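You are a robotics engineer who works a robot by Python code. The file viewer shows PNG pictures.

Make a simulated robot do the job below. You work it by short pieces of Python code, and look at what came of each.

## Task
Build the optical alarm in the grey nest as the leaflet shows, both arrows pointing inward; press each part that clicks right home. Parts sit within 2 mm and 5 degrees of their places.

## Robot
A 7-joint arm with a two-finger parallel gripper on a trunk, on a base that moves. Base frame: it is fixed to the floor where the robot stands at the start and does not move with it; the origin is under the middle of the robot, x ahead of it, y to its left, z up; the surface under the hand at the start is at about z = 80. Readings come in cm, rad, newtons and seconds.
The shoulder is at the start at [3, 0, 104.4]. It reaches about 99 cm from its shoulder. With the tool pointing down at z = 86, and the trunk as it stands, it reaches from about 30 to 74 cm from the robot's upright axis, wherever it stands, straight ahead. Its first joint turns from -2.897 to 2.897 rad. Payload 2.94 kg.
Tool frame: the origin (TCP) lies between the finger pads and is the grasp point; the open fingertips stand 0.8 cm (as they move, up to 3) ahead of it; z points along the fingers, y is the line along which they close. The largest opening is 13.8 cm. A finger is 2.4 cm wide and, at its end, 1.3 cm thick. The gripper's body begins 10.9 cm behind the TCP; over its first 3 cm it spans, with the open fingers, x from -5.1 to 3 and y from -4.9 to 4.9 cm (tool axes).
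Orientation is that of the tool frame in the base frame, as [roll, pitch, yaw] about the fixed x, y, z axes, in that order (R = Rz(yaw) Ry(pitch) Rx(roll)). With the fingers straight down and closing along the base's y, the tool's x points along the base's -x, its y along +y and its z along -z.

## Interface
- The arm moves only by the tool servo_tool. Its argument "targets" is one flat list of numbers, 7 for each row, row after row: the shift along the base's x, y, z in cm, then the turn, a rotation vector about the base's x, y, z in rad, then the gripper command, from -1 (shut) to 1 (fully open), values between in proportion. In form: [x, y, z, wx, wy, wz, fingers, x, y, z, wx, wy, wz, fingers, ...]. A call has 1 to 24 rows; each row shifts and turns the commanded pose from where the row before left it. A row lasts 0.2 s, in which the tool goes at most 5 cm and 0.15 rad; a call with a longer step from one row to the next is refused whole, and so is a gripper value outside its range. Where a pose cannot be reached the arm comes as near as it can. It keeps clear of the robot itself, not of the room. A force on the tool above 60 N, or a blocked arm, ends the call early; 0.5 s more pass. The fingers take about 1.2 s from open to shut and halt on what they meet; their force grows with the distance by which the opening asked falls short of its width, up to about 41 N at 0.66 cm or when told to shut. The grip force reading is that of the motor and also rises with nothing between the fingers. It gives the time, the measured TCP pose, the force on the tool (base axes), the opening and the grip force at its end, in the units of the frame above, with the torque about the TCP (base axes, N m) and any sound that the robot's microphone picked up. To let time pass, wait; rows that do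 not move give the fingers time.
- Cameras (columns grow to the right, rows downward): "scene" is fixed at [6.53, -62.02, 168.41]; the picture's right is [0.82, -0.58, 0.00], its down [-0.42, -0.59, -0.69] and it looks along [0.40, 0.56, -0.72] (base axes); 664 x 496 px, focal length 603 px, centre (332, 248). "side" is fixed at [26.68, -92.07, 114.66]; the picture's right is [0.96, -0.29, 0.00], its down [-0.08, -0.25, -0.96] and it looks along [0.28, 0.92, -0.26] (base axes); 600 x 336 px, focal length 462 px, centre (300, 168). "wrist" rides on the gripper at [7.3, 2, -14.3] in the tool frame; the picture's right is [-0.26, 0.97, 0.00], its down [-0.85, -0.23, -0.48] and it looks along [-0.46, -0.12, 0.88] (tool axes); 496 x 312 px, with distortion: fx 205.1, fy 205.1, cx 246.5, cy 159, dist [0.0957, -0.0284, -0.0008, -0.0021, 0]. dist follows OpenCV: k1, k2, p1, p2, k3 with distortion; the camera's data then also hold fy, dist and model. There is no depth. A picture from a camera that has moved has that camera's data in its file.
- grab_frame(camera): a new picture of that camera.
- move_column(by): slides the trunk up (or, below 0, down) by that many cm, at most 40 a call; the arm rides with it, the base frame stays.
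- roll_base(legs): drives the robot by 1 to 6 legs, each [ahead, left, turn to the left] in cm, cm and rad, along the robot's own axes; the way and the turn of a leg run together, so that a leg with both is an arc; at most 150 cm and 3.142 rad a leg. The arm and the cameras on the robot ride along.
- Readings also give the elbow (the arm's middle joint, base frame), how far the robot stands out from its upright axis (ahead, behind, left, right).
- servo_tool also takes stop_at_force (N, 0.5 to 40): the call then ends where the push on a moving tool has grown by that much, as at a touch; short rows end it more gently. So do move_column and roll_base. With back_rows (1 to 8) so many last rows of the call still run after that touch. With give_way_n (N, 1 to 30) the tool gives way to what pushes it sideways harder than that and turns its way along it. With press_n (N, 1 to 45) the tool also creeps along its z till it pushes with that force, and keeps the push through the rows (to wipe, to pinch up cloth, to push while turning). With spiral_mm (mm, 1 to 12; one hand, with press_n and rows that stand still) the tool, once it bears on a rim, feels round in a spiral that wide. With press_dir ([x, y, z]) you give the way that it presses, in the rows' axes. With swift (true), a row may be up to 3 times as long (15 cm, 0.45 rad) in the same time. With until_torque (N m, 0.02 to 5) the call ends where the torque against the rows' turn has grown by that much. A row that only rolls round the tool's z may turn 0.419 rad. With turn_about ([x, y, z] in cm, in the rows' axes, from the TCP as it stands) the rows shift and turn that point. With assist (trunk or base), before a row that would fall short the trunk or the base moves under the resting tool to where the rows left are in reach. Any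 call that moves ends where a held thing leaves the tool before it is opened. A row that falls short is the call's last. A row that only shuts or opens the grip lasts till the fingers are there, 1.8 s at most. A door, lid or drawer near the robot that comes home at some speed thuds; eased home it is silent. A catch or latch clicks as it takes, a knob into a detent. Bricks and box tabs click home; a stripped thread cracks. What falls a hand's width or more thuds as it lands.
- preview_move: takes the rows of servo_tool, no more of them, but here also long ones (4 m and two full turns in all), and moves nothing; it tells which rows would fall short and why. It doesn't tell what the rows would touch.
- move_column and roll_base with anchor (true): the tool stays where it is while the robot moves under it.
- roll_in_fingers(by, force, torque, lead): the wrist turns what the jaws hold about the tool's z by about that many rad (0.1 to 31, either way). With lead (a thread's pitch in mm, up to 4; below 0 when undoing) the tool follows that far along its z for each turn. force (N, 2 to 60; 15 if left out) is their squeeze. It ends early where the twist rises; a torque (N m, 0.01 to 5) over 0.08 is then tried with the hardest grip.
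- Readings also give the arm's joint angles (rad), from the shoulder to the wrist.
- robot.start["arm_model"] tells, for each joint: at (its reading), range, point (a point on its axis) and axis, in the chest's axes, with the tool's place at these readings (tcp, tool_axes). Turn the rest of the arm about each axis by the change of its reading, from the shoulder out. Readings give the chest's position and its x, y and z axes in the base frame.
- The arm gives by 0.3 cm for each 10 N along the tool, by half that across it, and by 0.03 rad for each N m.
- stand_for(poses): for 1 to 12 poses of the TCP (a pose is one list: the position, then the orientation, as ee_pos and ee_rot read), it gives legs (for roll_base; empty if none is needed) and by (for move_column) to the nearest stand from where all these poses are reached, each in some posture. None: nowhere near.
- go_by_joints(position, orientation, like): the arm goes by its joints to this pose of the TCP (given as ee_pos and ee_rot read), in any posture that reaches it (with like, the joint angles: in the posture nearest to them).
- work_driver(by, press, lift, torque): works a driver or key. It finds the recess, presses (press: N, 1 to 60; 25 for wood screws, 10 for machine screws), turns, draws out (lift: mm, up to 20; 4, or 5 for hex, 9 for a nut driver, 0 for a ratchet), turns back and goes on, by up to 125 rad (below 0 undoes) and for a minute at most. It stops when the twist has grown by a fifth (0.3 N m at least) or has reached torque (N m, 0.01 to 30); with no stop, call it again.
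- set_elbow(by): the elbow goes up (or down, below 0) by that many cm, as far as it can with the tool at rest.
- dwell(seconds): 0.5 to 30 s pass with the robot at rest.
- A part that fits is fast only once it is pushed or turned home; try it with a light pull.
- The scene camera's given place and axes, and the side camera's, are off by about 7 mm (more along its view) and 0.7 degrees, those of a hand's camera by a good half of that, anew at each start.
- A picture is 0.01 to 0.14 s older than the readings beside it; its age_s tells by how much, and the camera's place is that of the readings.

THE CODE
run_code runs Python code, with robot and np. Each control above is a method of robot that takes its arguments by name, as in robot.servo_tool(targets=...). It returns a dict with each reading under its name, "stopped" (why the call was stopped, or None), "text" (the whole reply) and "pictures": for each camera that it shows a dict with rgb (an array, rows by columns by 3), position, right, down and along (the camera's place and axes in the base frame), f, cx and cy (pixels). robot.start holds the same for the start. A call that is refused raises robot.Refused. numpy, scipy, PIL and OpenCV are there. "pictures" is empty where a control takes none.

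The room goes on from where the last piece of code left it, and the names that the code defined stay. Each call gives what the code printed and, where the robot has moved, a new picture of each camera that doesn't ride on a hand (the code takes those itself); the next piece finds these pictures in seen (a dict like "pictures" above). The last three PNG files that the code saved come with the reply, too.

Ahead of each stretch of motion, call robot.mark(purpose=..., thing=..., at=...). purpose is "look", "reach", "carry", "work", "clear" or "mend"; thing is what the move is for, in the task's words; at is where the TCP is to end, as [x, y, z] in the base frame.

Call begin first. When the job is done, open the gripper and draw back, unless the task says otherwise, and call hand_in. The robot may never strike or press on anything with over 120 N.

Request:
begin()

```text
The code runs in /workdir/runs/start0.
clock: 0.0
ee_pos: [38.51, 24.2, 107.81]
ee_rot: [-3.141, -0.002, 3.141]
ft_force: [0.9, -0.1, -0.1]
wrist_torque: [0.0, 0.04, -0.02]
opening: 13.8
grip_force: 0.0
joint angles: [-0.248, 0.141, 0.393, 1.667, -0.056, 1.344, 0.648]
elbow: [10.8, 3.31, 139.54]
trunk travel left (down, up): [-26.4, 18.9]
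robot x, y, heading: [0.15, 0.14, 0.001]
stands out: [43.7, 28.3, 33.5, 28.3]
chest position: [0.08, -0.02, 104.39]
chest axes: [[1.0, 0.0, 0.0], [0.0, 1.0, 0.0], [0.0, 0.0, 1.0]]
at 0 s; pictures: scene, side
```

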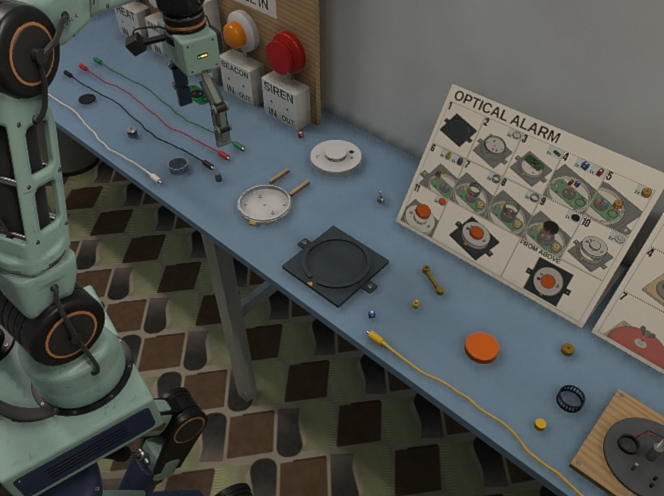

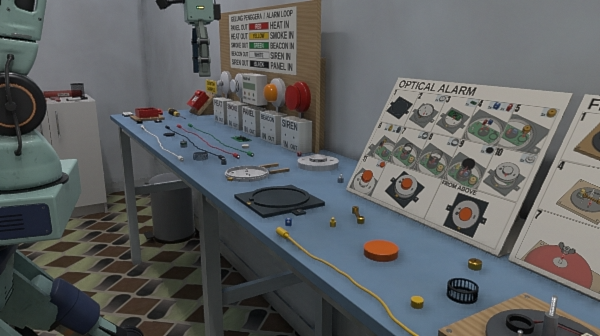

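```python
from PIL import Image
import cv2
print(robot.start.keys())
for k,v in robot.start.items():
    if k not in('pictures','text'): print(k,v)
P=robot.start['pictures']
for k in P: print(k,{a:b for a,b in P[k].items() if a!='rgb'})
def crop(im,x0,y0,x1,y1,s,name):
    Image.fromarray(im[y0:y1,x0:x1]).resize((int((x1-x0)*s),int((y1-y0)*s)),Image.BICUBIC).save(name)
crop(P['scene']['rgb'],390,75,664,335,4.5,'a.png')
crop(P['side']['rgb'],340,70,580,260,5,'b.png')
w=robot.grab_frame(camera='wrist')
print(w['text'])
W=w['pictures']['wrist']
print({a:b for a,b in W.items() if a!='rgb'})
crop(W['rgb'],0,0,496,312,2.5,'c.png')
```

```text
dict_keys(['stopped', 'text', 'clock', 'ee_pos', 'ee_rot', 'ft_force', 'wrist_torque', 'opening', 'grip_force', 'joint angles', 'elbow', 'trunk travel left (down, up)', 'robot x, y, heading', 'stands out', 'chest position', 'chest axes', 'pictures', 'arm_model'])
stopped None
clock 0.0
ee_pos [38.51, 24.2, 107.81]
ee_rot [-3.141, -0.002, 3.141]
ft_force [0.9, -0.1, -0.1]
wrist_torque [0.0, 0.04, -0.02]
opening 13.8
grip_force 0.0
joint angles [-0.248, 0.141, 0.393, 1.667, -0.056, 1.344, 0.648]
elbow [10.8, 3.31, 139.54]
trunk travel left (down, up) [-26.4, 18.9]
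robot x, y, heading [0.15, 0.14, 0.001]
stands out [43.7, 28.3, 33.5, 28.3]
chest position [0.08, -0.02, 104.39]
chest axes [[1.0, 0.0, 0.0], [0.0, 1.0, 0.0], [0.0, 0.0, 1.0]]
arm_model {'at': [-0.24696, 0.14207, 0.392, 1.66714, -0.05568, 1.34321, 0.64804], 'range': [[-2.86234, 2.86234], [-1.46608, 2.05949], [-2.56563, 2.56563], [0.03491, 2.56563], [-2.86234, 2.86234], [-2.00713, 2.00713], [-3.00197, 3.00197]], 'point': [[3.0, 0.0, -14.0], [3.0, 0.0, 0.0], [4.48, 0.37, 10.69], [10.66, 3.28, 35.19], [20.09, 10.18, 35.99], [38.58, 24.17, 30.62], [38.58, 24.17, 23.62]], 'axis': [[0.0, 0.0, -1.0], [-0.2445, 0.9696, 0.0], [0.1374, 0.0346, 0.9899], [-0.5926, 0.8036, 0.0541], [0.7768, 0.588, -0.2255], [-0.6036, 0.7973, -0.0001], [0.0002, 0.0, -1.0]], 'slides': [False, False, False, False, False, False, False], 'tcp': [38.58, 24.17, 3.42], 'tool_axes': [[-1.0, 0.0, -0.0002], [0.0, 1.0, 0.0], [0.0002, 0.0, -1.0]]}
scene {'position': array([  6.53, -62.02, 168.41]), 'right': array([ 0.8173, -0.5762,  0.    ]), 'down': array([-0.4172, -0.5917, -0.6898]), 'along': array([ 0.3975,  0.5637, -0.724 ]), 'f': 602.7, 'cx': 332.0, 'cy': 248.0, 'age_s': 0.044}
wrist {'position': array([ 31.42,  26.18, 122.25]), 'right': array([ 2.628e-01,  9.649e-01, -1.000e-04]), 'down': array([ 0.848 , -0.2309,  0.477 ]), 'along': array([ 0.4602, -0.1254, -0.8789]), 'f': 205.1, 'cx': 246.5, 'cy': 159.0, 'fy': 205.1, 'dist': array([ 0.0957, -0.0284, -0.0008, -0.0021,  0.    ]), 'model': 'radial', 'age_s': 0.048}
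side {'position': array([ 26.68, -92.07, 114.66]), 'right': array([ 0.9564, -0.2921,  0.    ]), 'down': array([-0.0767, -0.2513, -0.9649]), 'along': array([ 0.2818,  0.9228, -0.2627]), 'f': 461.6, 'cx': 300.0, 'cy': 168.0, 'age_s': 0.093}
taken
{'position': array([ 31.42,  26.18, 122.25]), 'right': array([ 2.628e-01,  9.649e-01, -1.000e-04]), 'down': array([ 0.848 , -0.2309,  0.477 ]), 'along': array([ 0.4602, -0.1254, -0.8789]), 'f': 205.1, 'cx': 246.5, 'cy': 159.0, 'fy': 205.1, 'dist': array([ 0.0957, -0.0284, -0.0008, -0.0021,  0.    ]), 'model': 'radial', 'age_s': 0.048}
at 0 s; pictures: a.png, b.png, c.png
```

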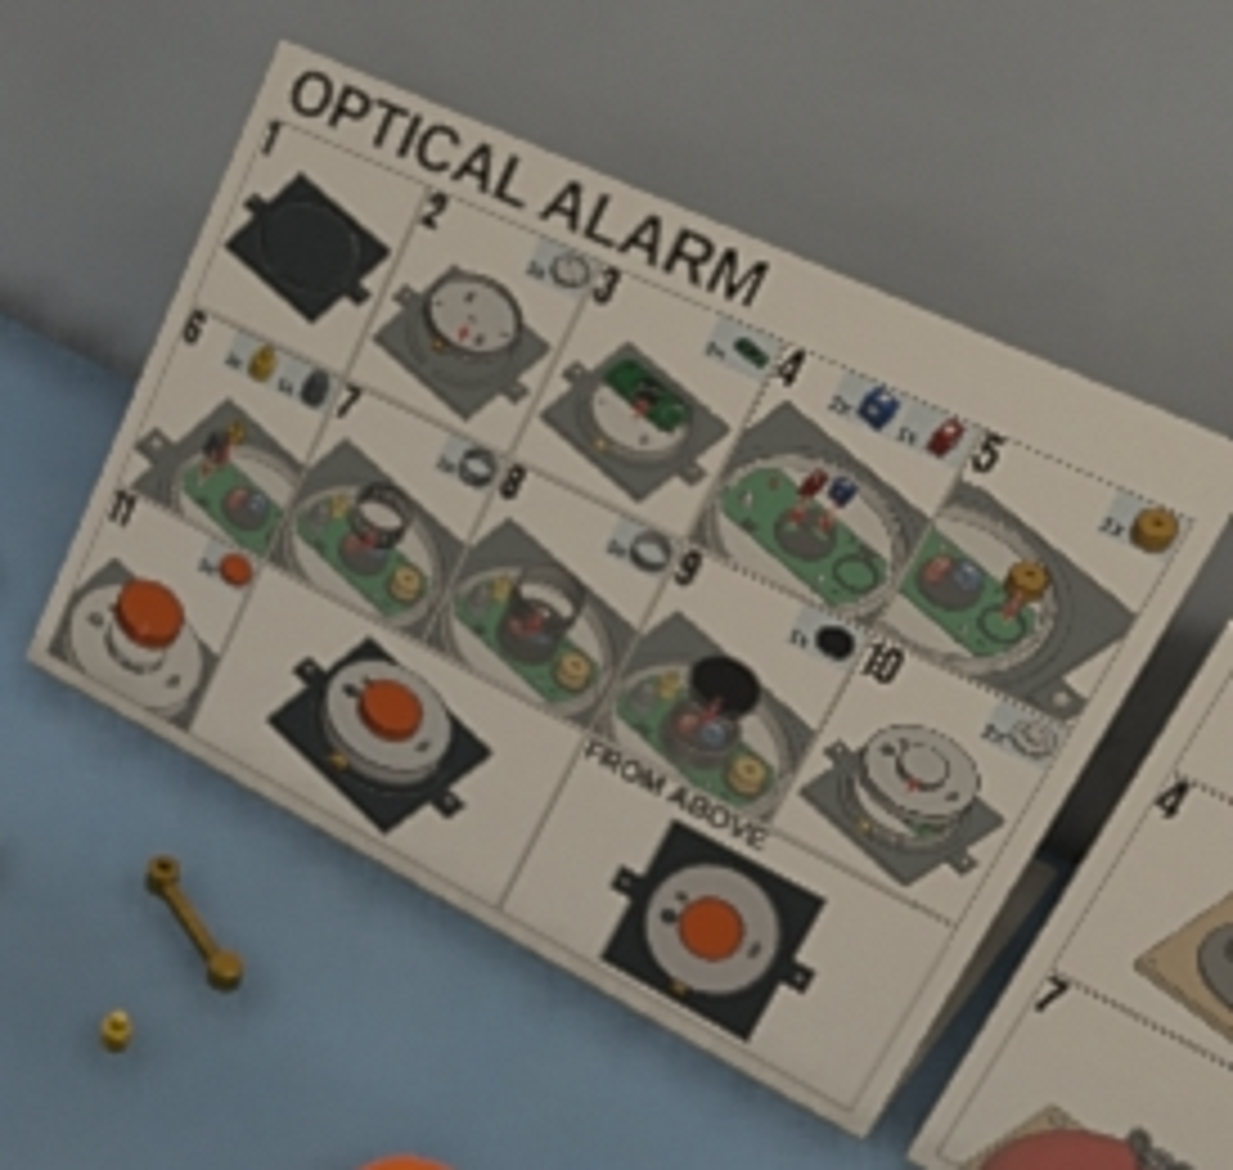

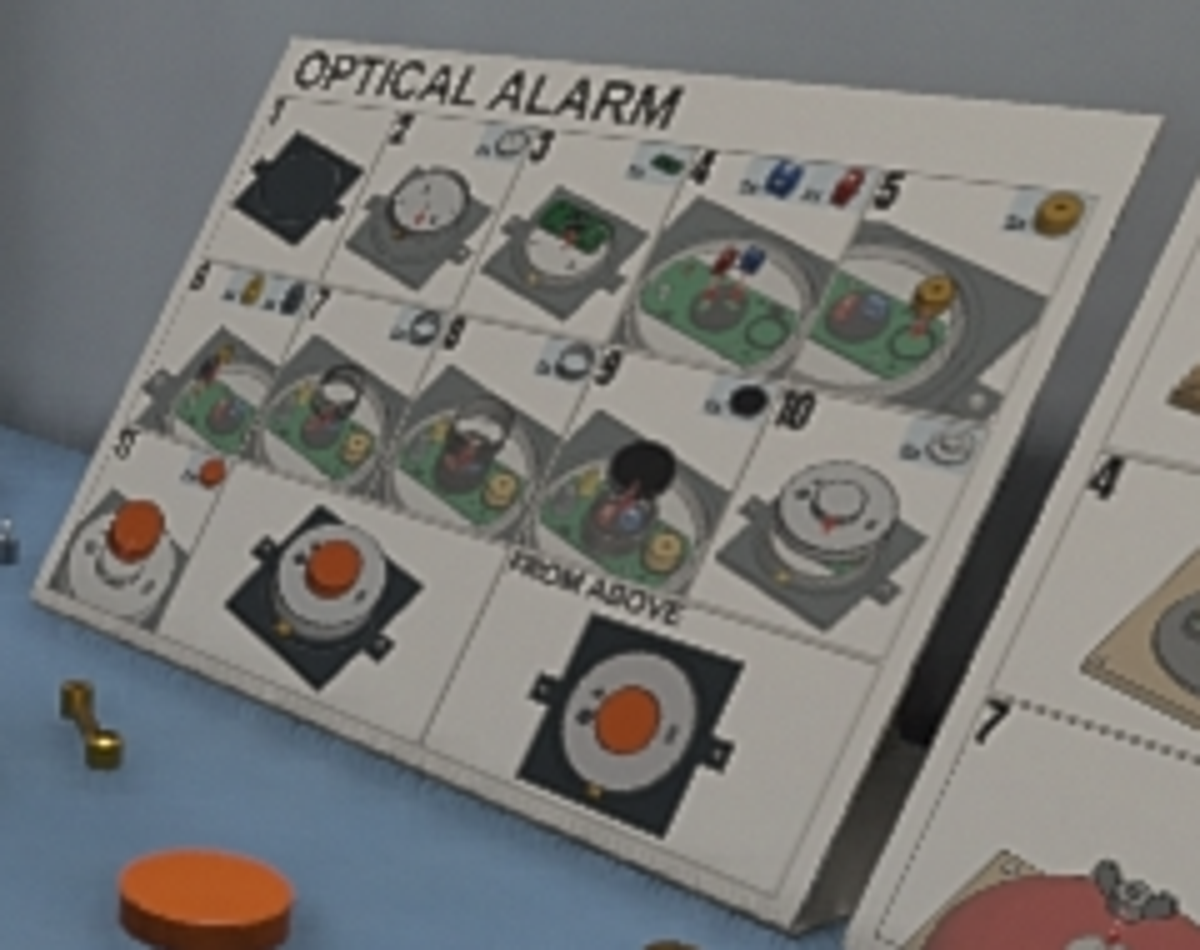

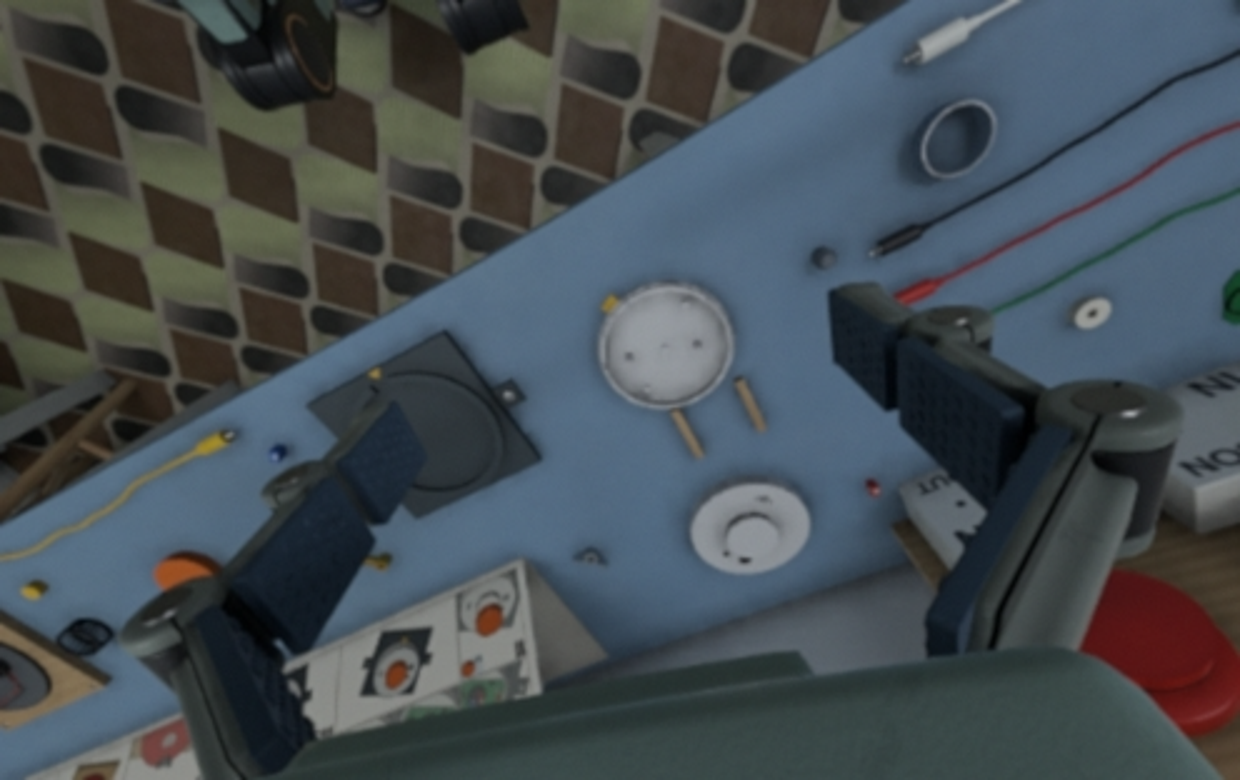

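```python
import time
def grab(cam,n=6):
    ims=[]
    for i in range(n):
        r=robot.grab_frame(camera=cam); p=r['pictures'][cam]; ims.append(p['rgb'].astype(np.float32))
    p=dict(p); p['rgb']=np.clip(np.mean(ims,0),0,255).astype(np.uint8); p['f32']=np.mean(ims,0)
    return p
t=time.time()
S0=grab('scene',12); D0=grab('side',12); W0=grab('wrist',12)
print(time.time()-t, robot.grab_frame(camera='scene').keys())
def crop(im,x0,y0,x1,y1,s,name,g=1.0):
    a=im[max(0,int(y0)):int(y1),max(0,int(x0)):int(x1)].astype(np.float32)
    a=cv2.resize(a,None,fx=s,fy=s,interpolation=cv2.INTER_CUBIC)
    a=255*(np.clip(a,0,255)/255)**g
    Image.fromarray(a.astype(np.uint8)).save(name)
crop(S0['f32'],40,50,340,240,4.5,'a.png',0.8)
crop(S0['f32'],220,120,420,320,6,'b.png',0.8)
crop(S0['f32'],340,240,664,496,4,'c.png',0.8)
```

```text
8.189029693603516 dict_keys(['stopped', 'text', 'taken', 'pictures'])
at 0 s; pictures: a.png, b.png, c.png
```

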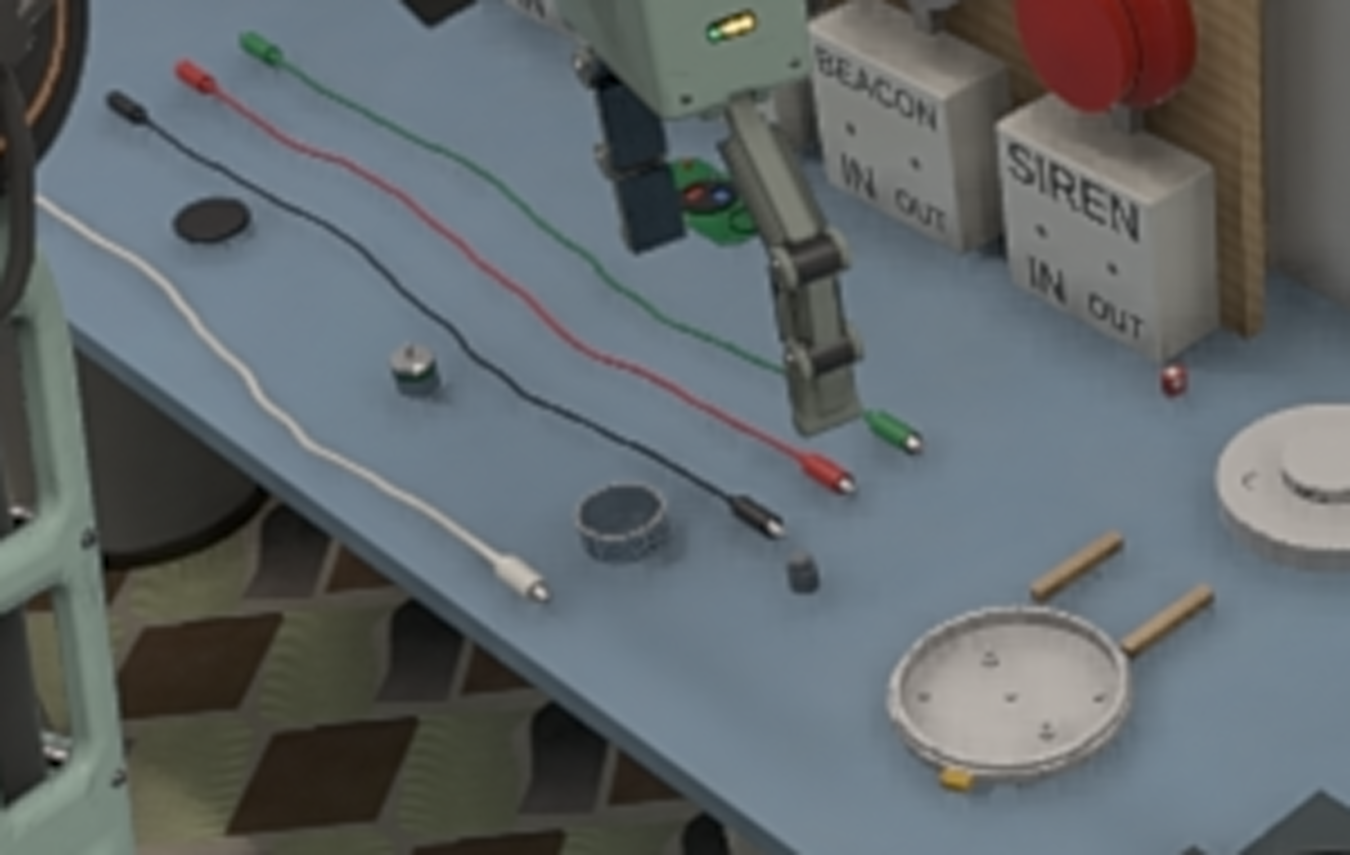

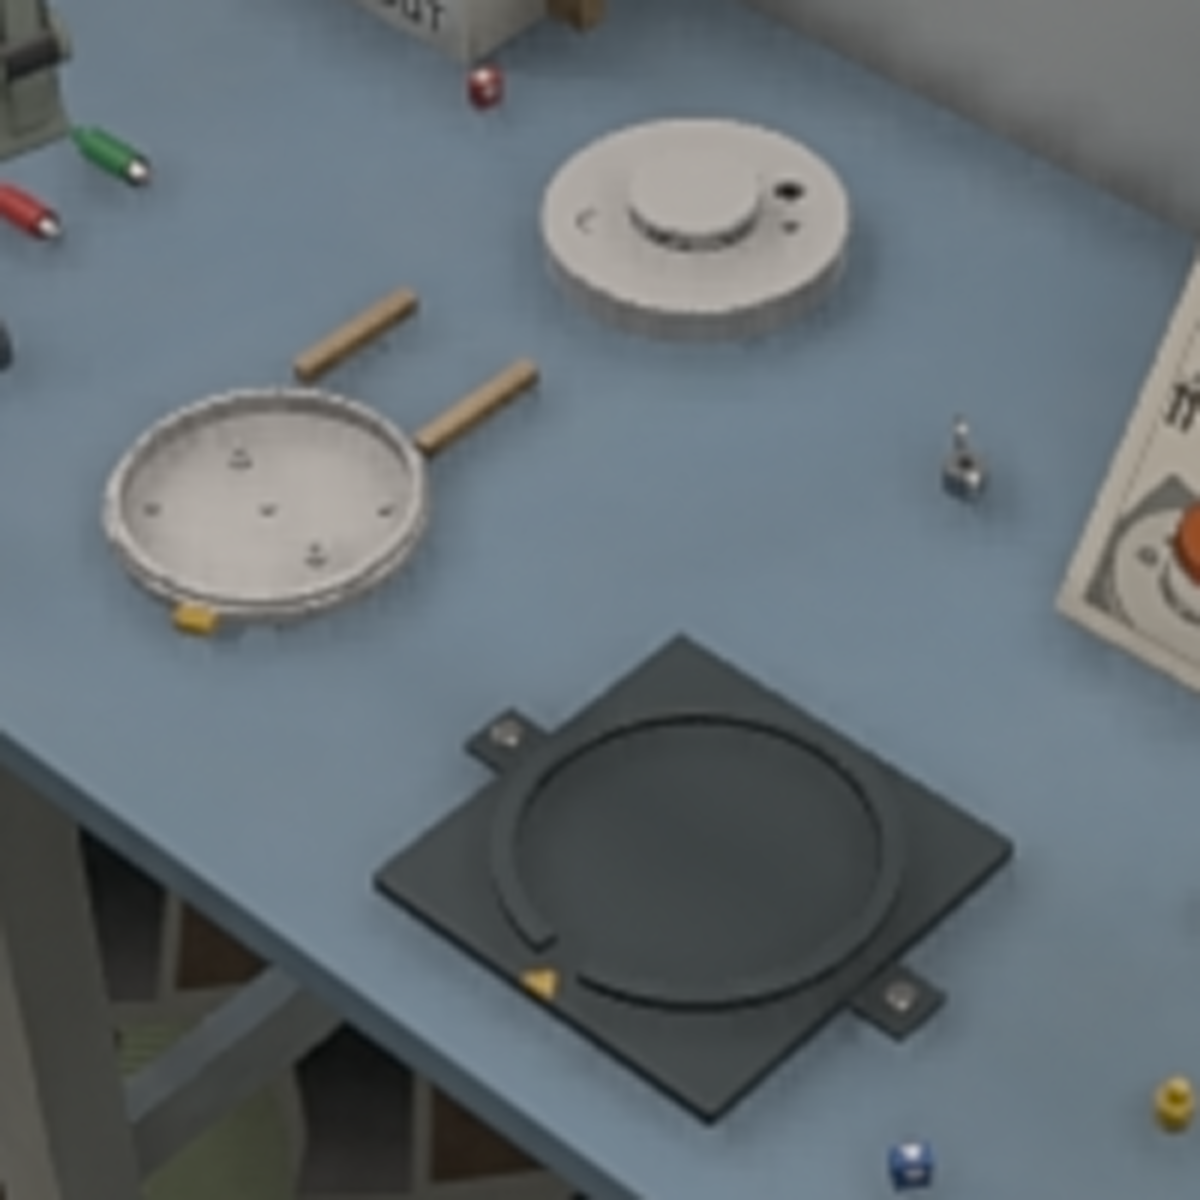

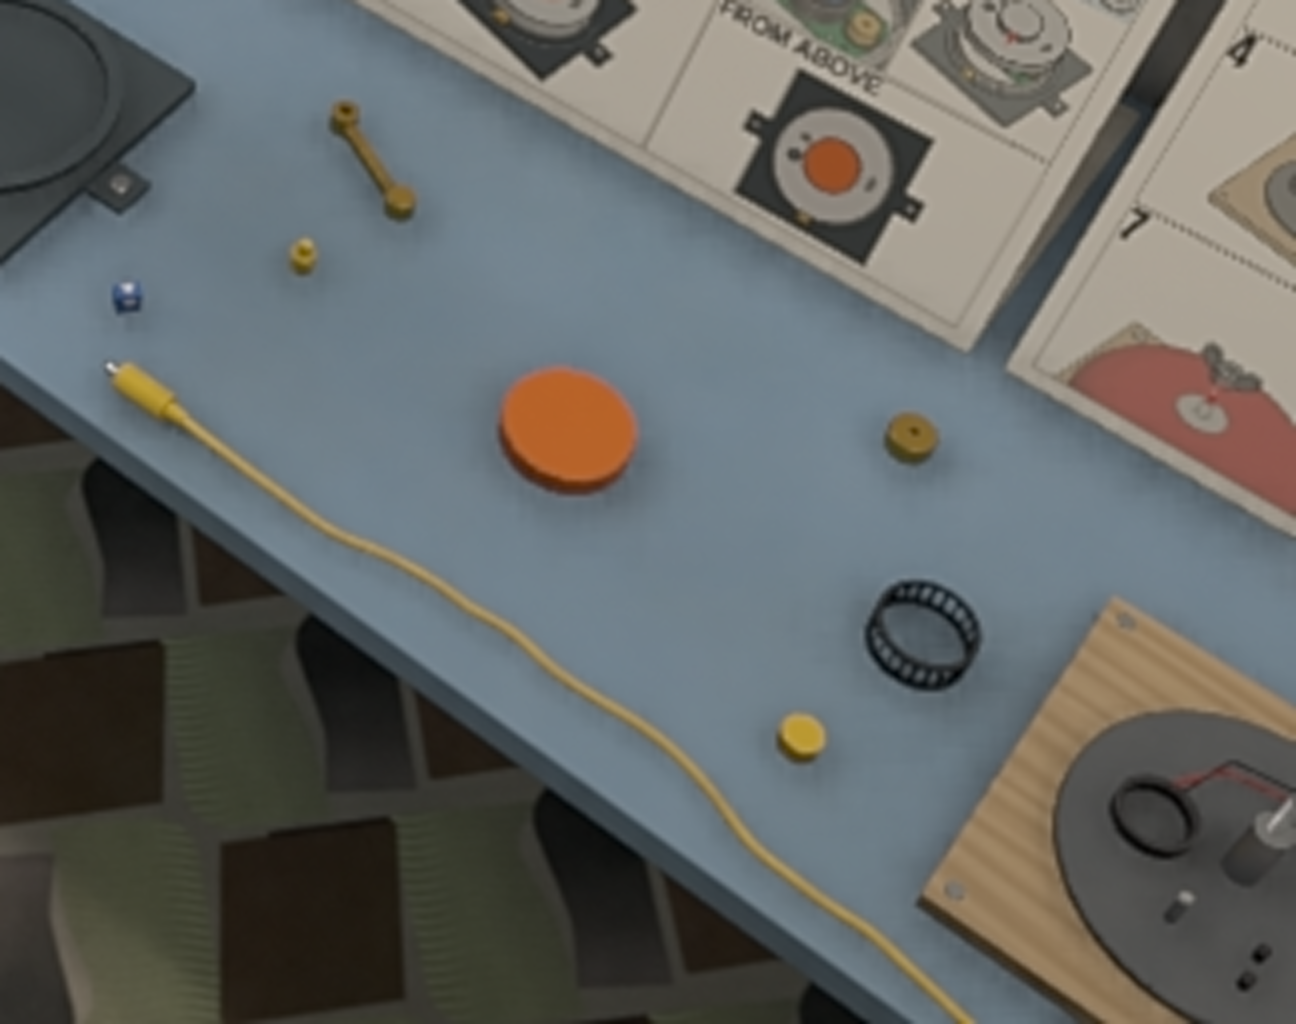

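```python
def ray(p,u,v):
    if 'dist' in p:
        K=np.array([[p['f'],0,p['cx']],[0,p['fy'],p['cy']],[0,0,1]])
        xy=cv2.undistortPointsIter(np.array([[[u,v]]],float),K,np.array(p['dist']),None,None,(3,50,1e-9))[0,0]
        x,y=xy
    else: x=(u-p['cx'])/p['f']; y=(v-p['cy'])/p['f']
    d=np.array(p['along'])+x*np.array(p['right'])+y*np.array(p['down'])
    return np.array(p['position'],float),d/np.linalg.norm(d)
def onz(p,u,v,z):
    o,d=ray(p,u,v); return o+d*(z-o[2])/d[2]
def proj(p,X):
    X=np.asarray(X,float); q=X-np.array(p['position'])
    zc=q@np.array(p['along']); x=(q@np.array(p['right']))/zc; y=(q@np.array(p['down']))/zc
    if 'dist' in p:
        k1,k2,p1,p2,k3=p['dist']; r2=x*x+y*y; r2c=np.minimum(r2,3.2)
        s=1+k1*r2c+k2*r2c**2
        x,y=x*s+2*p1*x*y+p2*(r2+2*x*x), y*s+p1*(r2+2*y*y)+2*p2*x*y
    u=p['cx']+p['f']*x; v=p['cy']+p['f']*y
    u=np.where(zc>0,u,-1e4)
    return np.stack([u,v],-1)
def tri(obs):
    A=np.zeros((3,3));b=np.zeros(3)
    for p,u,v in obs:
        o,d=ray(p,u,v); M=np.eye(3)-np.outer(d,d); A+=M;b+=M@o
    X=np.linalg.solve(A,b)
    return X,[np.round(proj(p,X)-[u,v],2) for p,u,v in obs]
def rect(im,pts,W,H):
    M=cv2.getPerspectiveTransform(np.float32(pts),np.float32([[0,0],[W,0],[W,H],[0,H]]))
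    return cv2.warpPerspective(im,M,(W,H),flags=cv2.INTER_LANCZOS4)
sp=[(390+280/4.5-.5,75+40/4.5-.5),(671,176),(390+865/4.5-.5,75+1138/4.5-.5),(390+27/4.5-.5,75+655/4.5-.5)]
dp=[(340+291/5-.5,70+38/5-.5),(340+1163/5-.5,70+116/5-.5),(340+797/5-.5,70+931/5-.5),(340+31/5-.5,70+598/5-.5)]
for a,b in zip(sp,dp): print(tri([(S0,*a),(D0,*b)]))
A=rect(S0['f32'],sp,1500,1100);B=rect(D0['f32'],dp,1500,1100)
Image.fromarray(np.clip(A*1.35,0,255).astype(np.uint8)).save('a.png')
Image.fromarray(np.clip(B*1.35,0,255).astype(np.uint8)).save('b.png')
crop(D0['f32'],130,100,400,250,5,'c.png',0.8)
```

```text
(array([ 82.24996316,   7.61581659, 107.16585485]), [array([-4.36,  2.67]), array([ 3.48, -2.09])])
(array([ 92.43783225, -32.13085808, 107.00440082]), [array([-4.42,  1.48]), array([ 4.07, -2.1 ])])
(array([ 78.746157  , -35.4186366 ,  81.11922863]), [array([-3.37,  1.49]), array([ 3.68, -1.59])])
(array([68.43217737,  4.40391091, 81.53170023]), [array([-4.08,  2.86]), array([ 3.84, -2.05])])
at 0 s; pictures: a.png, b.png, c.png
```

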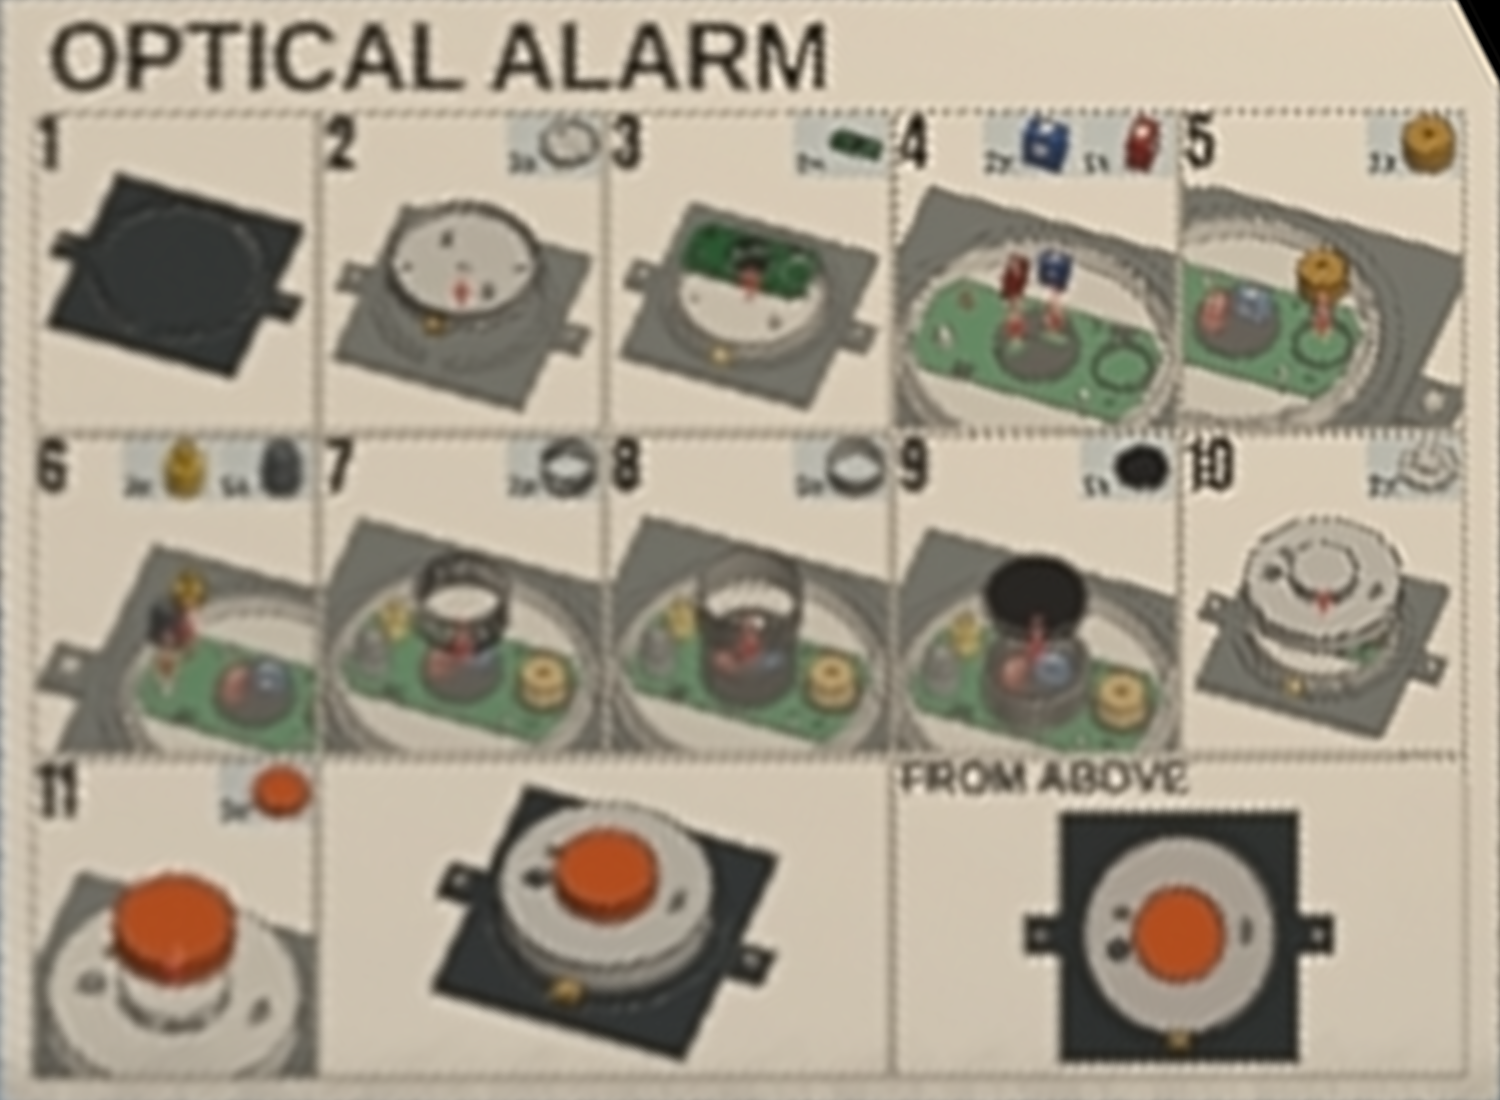

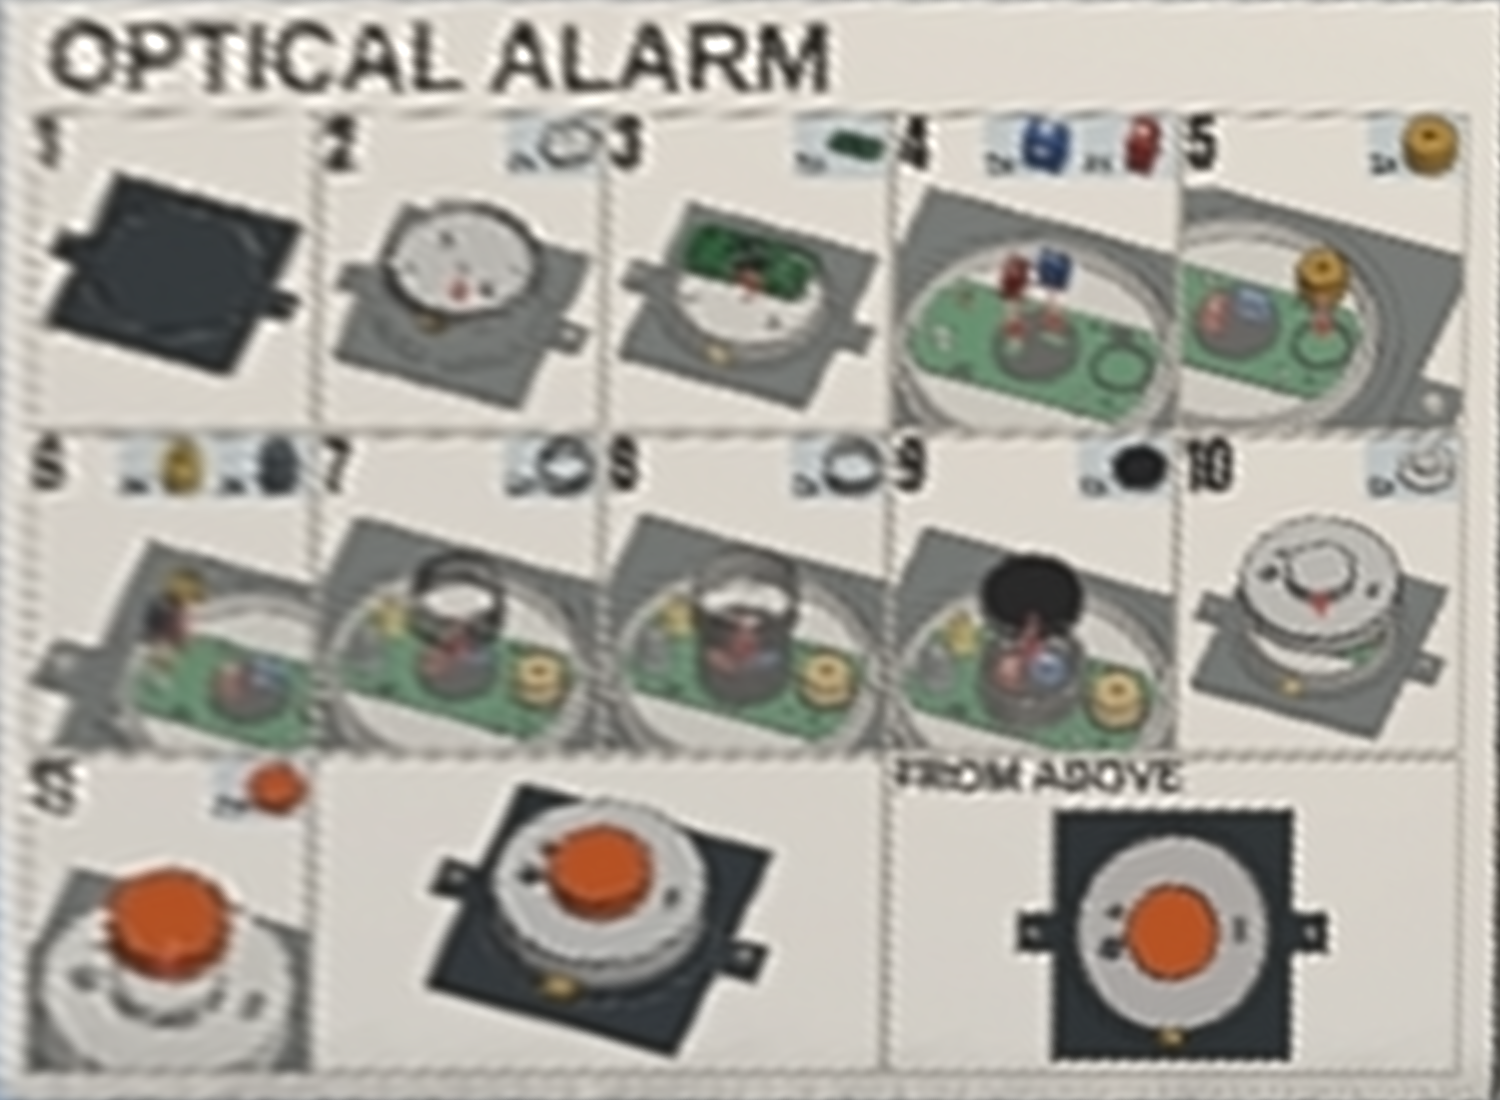

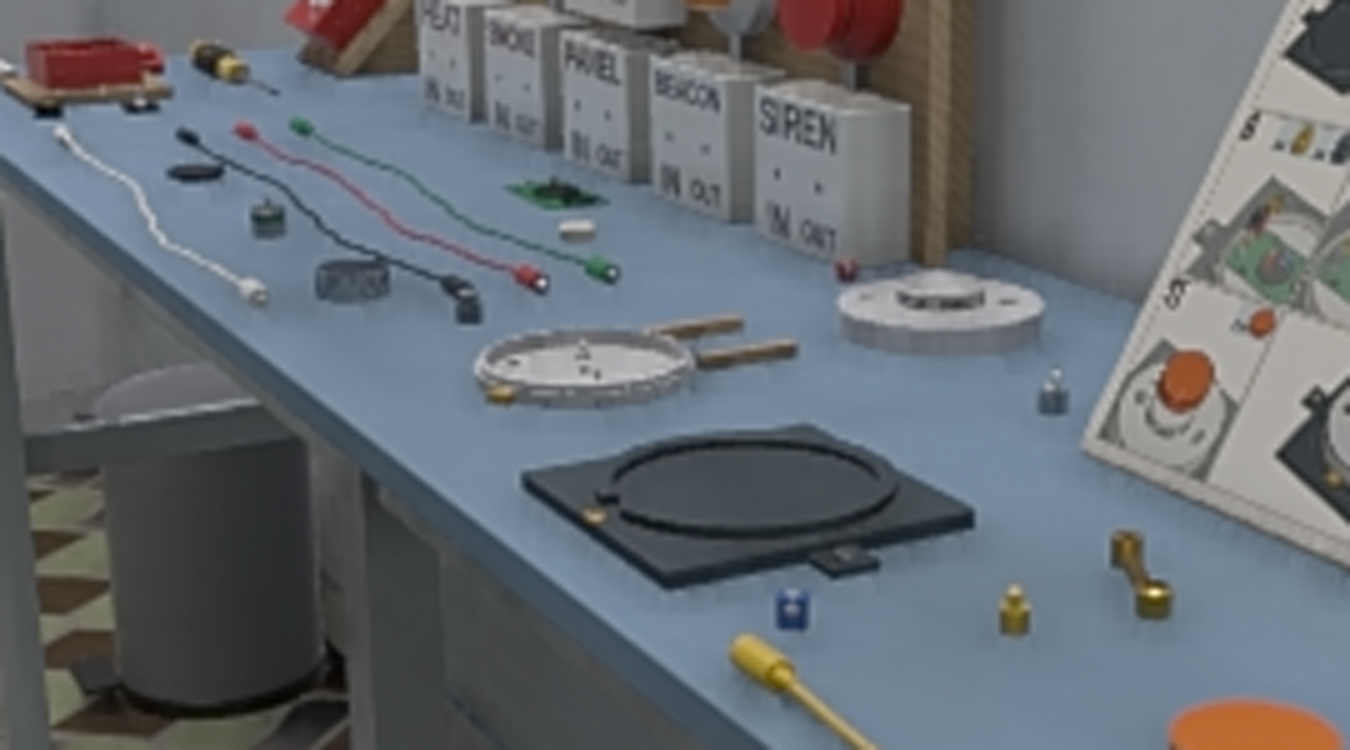

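```python
def ortho(p,x0,x1,y0,y1,z,s,name=None,grid=5,g=0.8,gain=1.0,marks=[],ret=False):
    # picture: up = +x, right = -y
    H=int(round((x1-x0)*s));Wd=int(round((y1-y0)*s))
    xs=x1-(np.arange(H))/s; ys=y1-(np.arange(Wd))/s
    X=np.stack([np.repeat(xs[:,None],Wd,1),np.repeat(ys[None,:],H,0),np.full((H,Wd),z)],-1)
    uv=proj(p,X).astype(np.float32)
    src=p.get('f32',p['rgb'].astype(np.float32)).astype(np.float32)
    a=cv2.remap(src,uv[...,0],uv[...,1],cv2.INTER_CUBIC)
    a=(255*(np.clip(a*gain,0,255)/255)**g).astype(np.uint8).copy()
    if grid:
        b=a.copy()
        for x in np.arange(np.ceil(x0/grid)*grid,x1,grid):
            r=int(round((x1-x)*s)); cv2.line(b,(0,r),(Wd,r),(255,255,0),1)
        for y in np.arange(np.ceil(y0/grid)*grid,y1,grid):
            c=int(round((y1-y)*s)); cv2.line(b,(c,0),(c,H),(255,255,0),1)
        a=cv2.addWeighted(a,0.75,b,0.25,0)
        for x in np.arange(np.ceil(x0/grid)*grid,x1,grid):
            cv2.putText(a,'%g'%x,(2,int((x1-x)*s)-2),0,0.4,(255,255,0),1)
        for y in np.arange(np.ceil(y0/grid)*grid,y1,grid):
            cv2.putText(a,'%g'%y,(int((y1-y)*s)+2,12),0,0.4,(255,255,0),1)
    for m in marks:
        c=(int(round((y1-m[1])*s*16)),int(round((x1-m[0])*s*16)))
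        cv2.circle(a,c,int((m[2] if len(m)>2 else 0.03)*s*16),(255,0,255),1,cv2.LINE_AA,4)
    if name: Image.fromarray(a).save(name)
    if ret or not name: return a
ortho(S0,20,90,-60,80,80,11,'a.png')
ortho(W0,20,90,-60,80,80,11,'b.png')
ortho(D0,20,90,-60,80,80,11,'c.png')
```

```text
at 0 s; pictures: a.png, b.png, c.png
```

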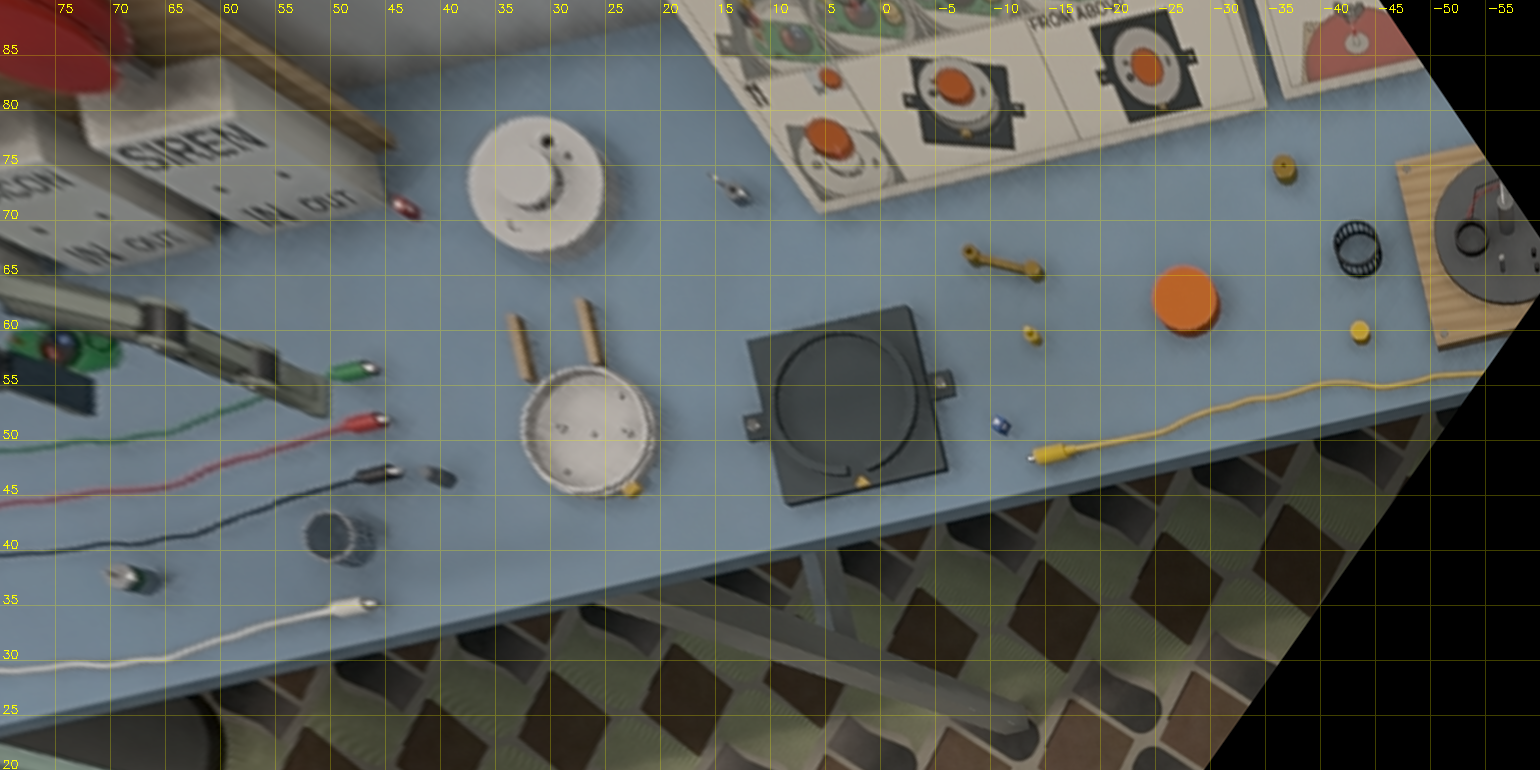

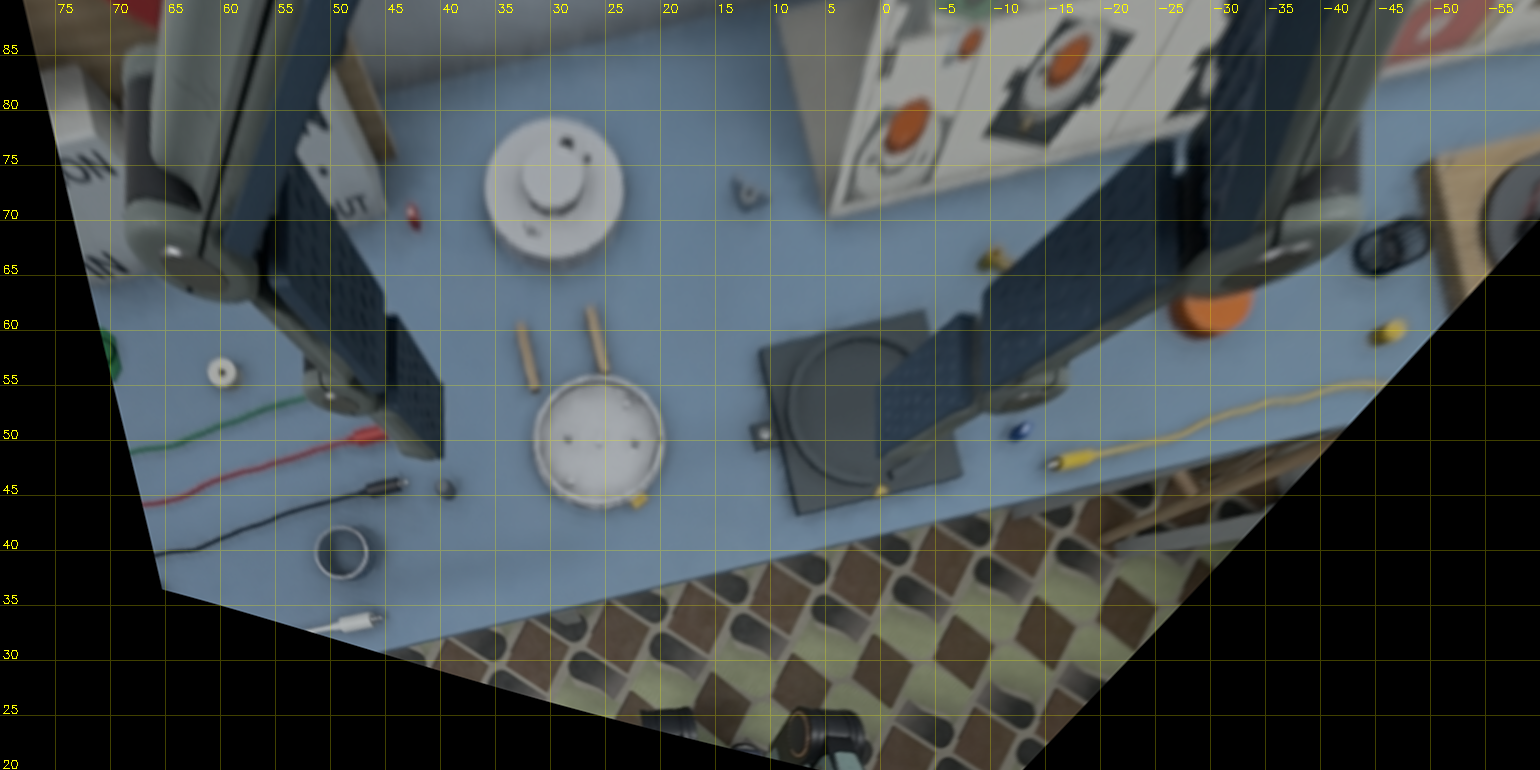

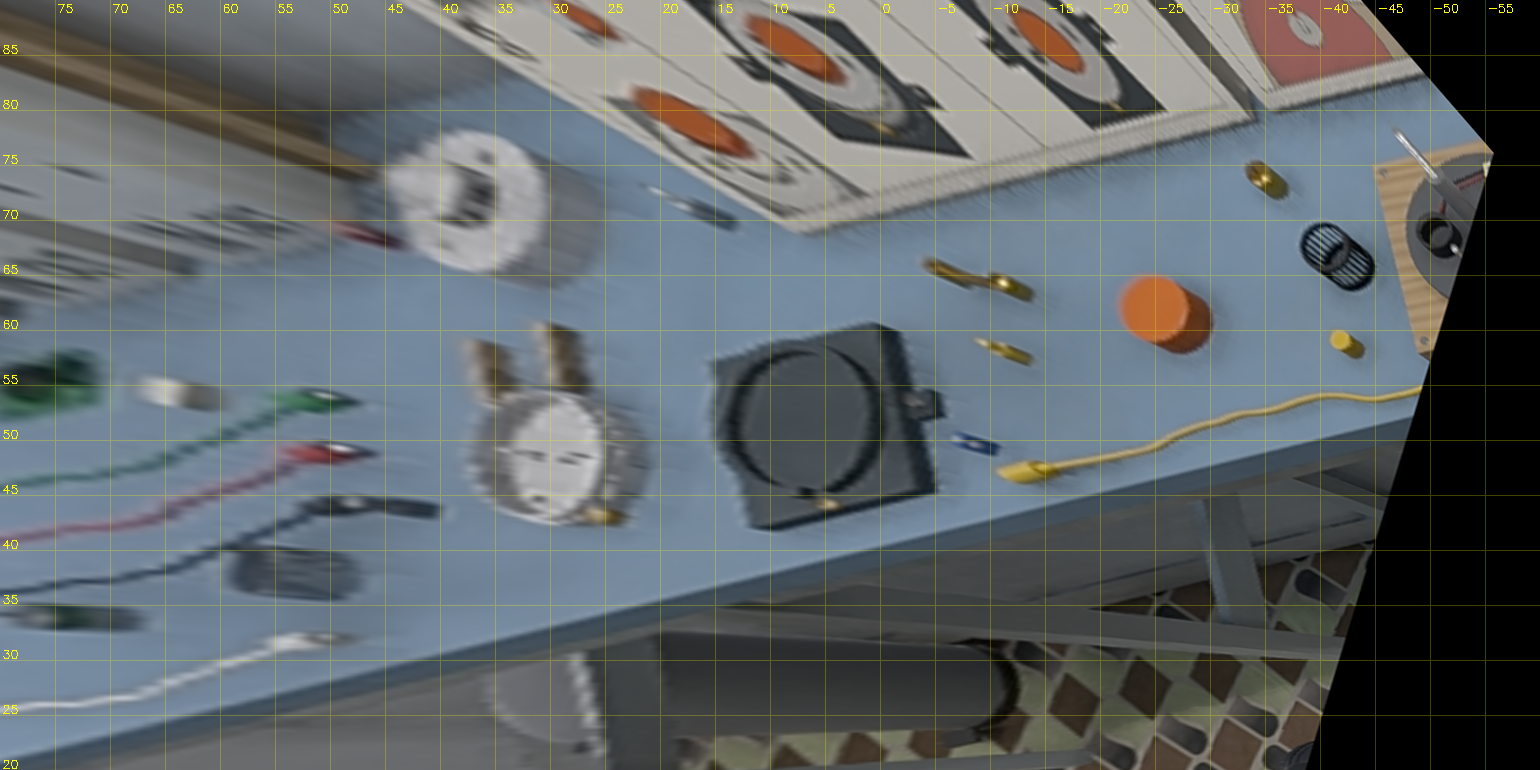

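```python
from scipy.spatial.transform import Rotation as Rot
from scipy.optimize import least_squares
np.set_printoptions(precision=3,suppress=True,linewidth=160)
def zoom(p,u0,v0,u1,v1,s,name=None,g=0.8,gain=1.0,pts=[],lines=[],tick=10):
    src=p.get('f32',p['rgb'].astype(np.float32)).astype(np.float32)
    Wd=int((u1-u0)*s);H=int((v1-v0)*s)
    uu,vv=np.meshgrid((u0+np.arange(Wd)/s).astype(np.float32),(v0+np.arange(H)/s).astype(np.float32))
    a=cv2.remap(src,uu,vv,cv2.INTER_CUBIC)
    a=(255*(np.clip(a*gain,0,255)/255)**g).astype(np.uint8).copy()
    for u in range(int(np.ceil(u0/tick)*tick),int(u1),tick):
        c=int(round((u-u0)*s)); cv2.line(a,(c,0),(c,8),(255,255,0),1); cv2.putText(a,str(u),(c+2,20),0,0.4,(255,255,0),1)
        for v in range(int(np.ceil(v0/tick)*tick),int(v1),tick):
            cv2.circle(a,(c,int(round((v-v0)*s))),1,(255,255,0),-1)
    for v in range(int(np.ceil(v0/tick)*tick),int(v1),tick):
        r=int(round((v-v0)*s)); cv2.line(a,(0,r),(8,r),(255,255,0),1); cv2.putText(a,str(v),(10,r+4),0,0.4,(255,255,0),1)
    for q in pts:
        cv2.circle(a,(int((q[0]-u0)*s*16),int((q[1]-v0)*s*16)),40,(255,0,255),1,cv2.LINE_AA,4)
    for i,L in enumerate(lines):
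        L=((np.asarray(L)-[u0,v0])*s*16).astype(np.int32)
        cv2.polylines(a,[L],False,[(255,0,255),(0,255,255),(255,255,0),(0,255,0)][i%4],1,cv2.LINE_AA,4)
    if name: Image.fromarray(a).save(name)
    else: return a
def save(ims,name,cols=None):
    cols=cols or len(ims)
    h=max(i.shape[0] for i in ims);w=max(i.shape[1] for i in ims)
    rows=(len(ims)+cols-1)//cols
    o=np.zeros((h*rows,w*cols,3),np.uint8)
    for k,i in enumerate(ims): o[(k//cols)*h:(k//cols)*h+i.shape[0],(k%cols)*w:(k%cols)*w+i.shape[1]]=i
    Image.fromarray(o).save(name)
R0=np.diag([-1.,1,-1]); T0=np.array([38.58,24.17,107.81])
tips=[T0+R0@np.array([x,y,0.8]) for x in(-1.2,1.2) for y in (-6.9,6.9)]
uv=proj(W0,np.array(tips));print(uv)
save([zoom(W0,120,145,190,215,10,pts=uv,g=0.6),zoom(W0,315,100,385,170,10,pts=uv,g=0.6)],'a.png')
ortho(W0,42,58,17,33,81,50,'b.png',grid=1)
ortho(S0,20,80,50,110,80,15,'c.png')
```

```text
[[173.999 180.23 ]
 [332.985 142.585]
 [161.465 157.062]
 [330.916 114.004]]
at 0 s; pictures: a.png, b.png, c.png
```

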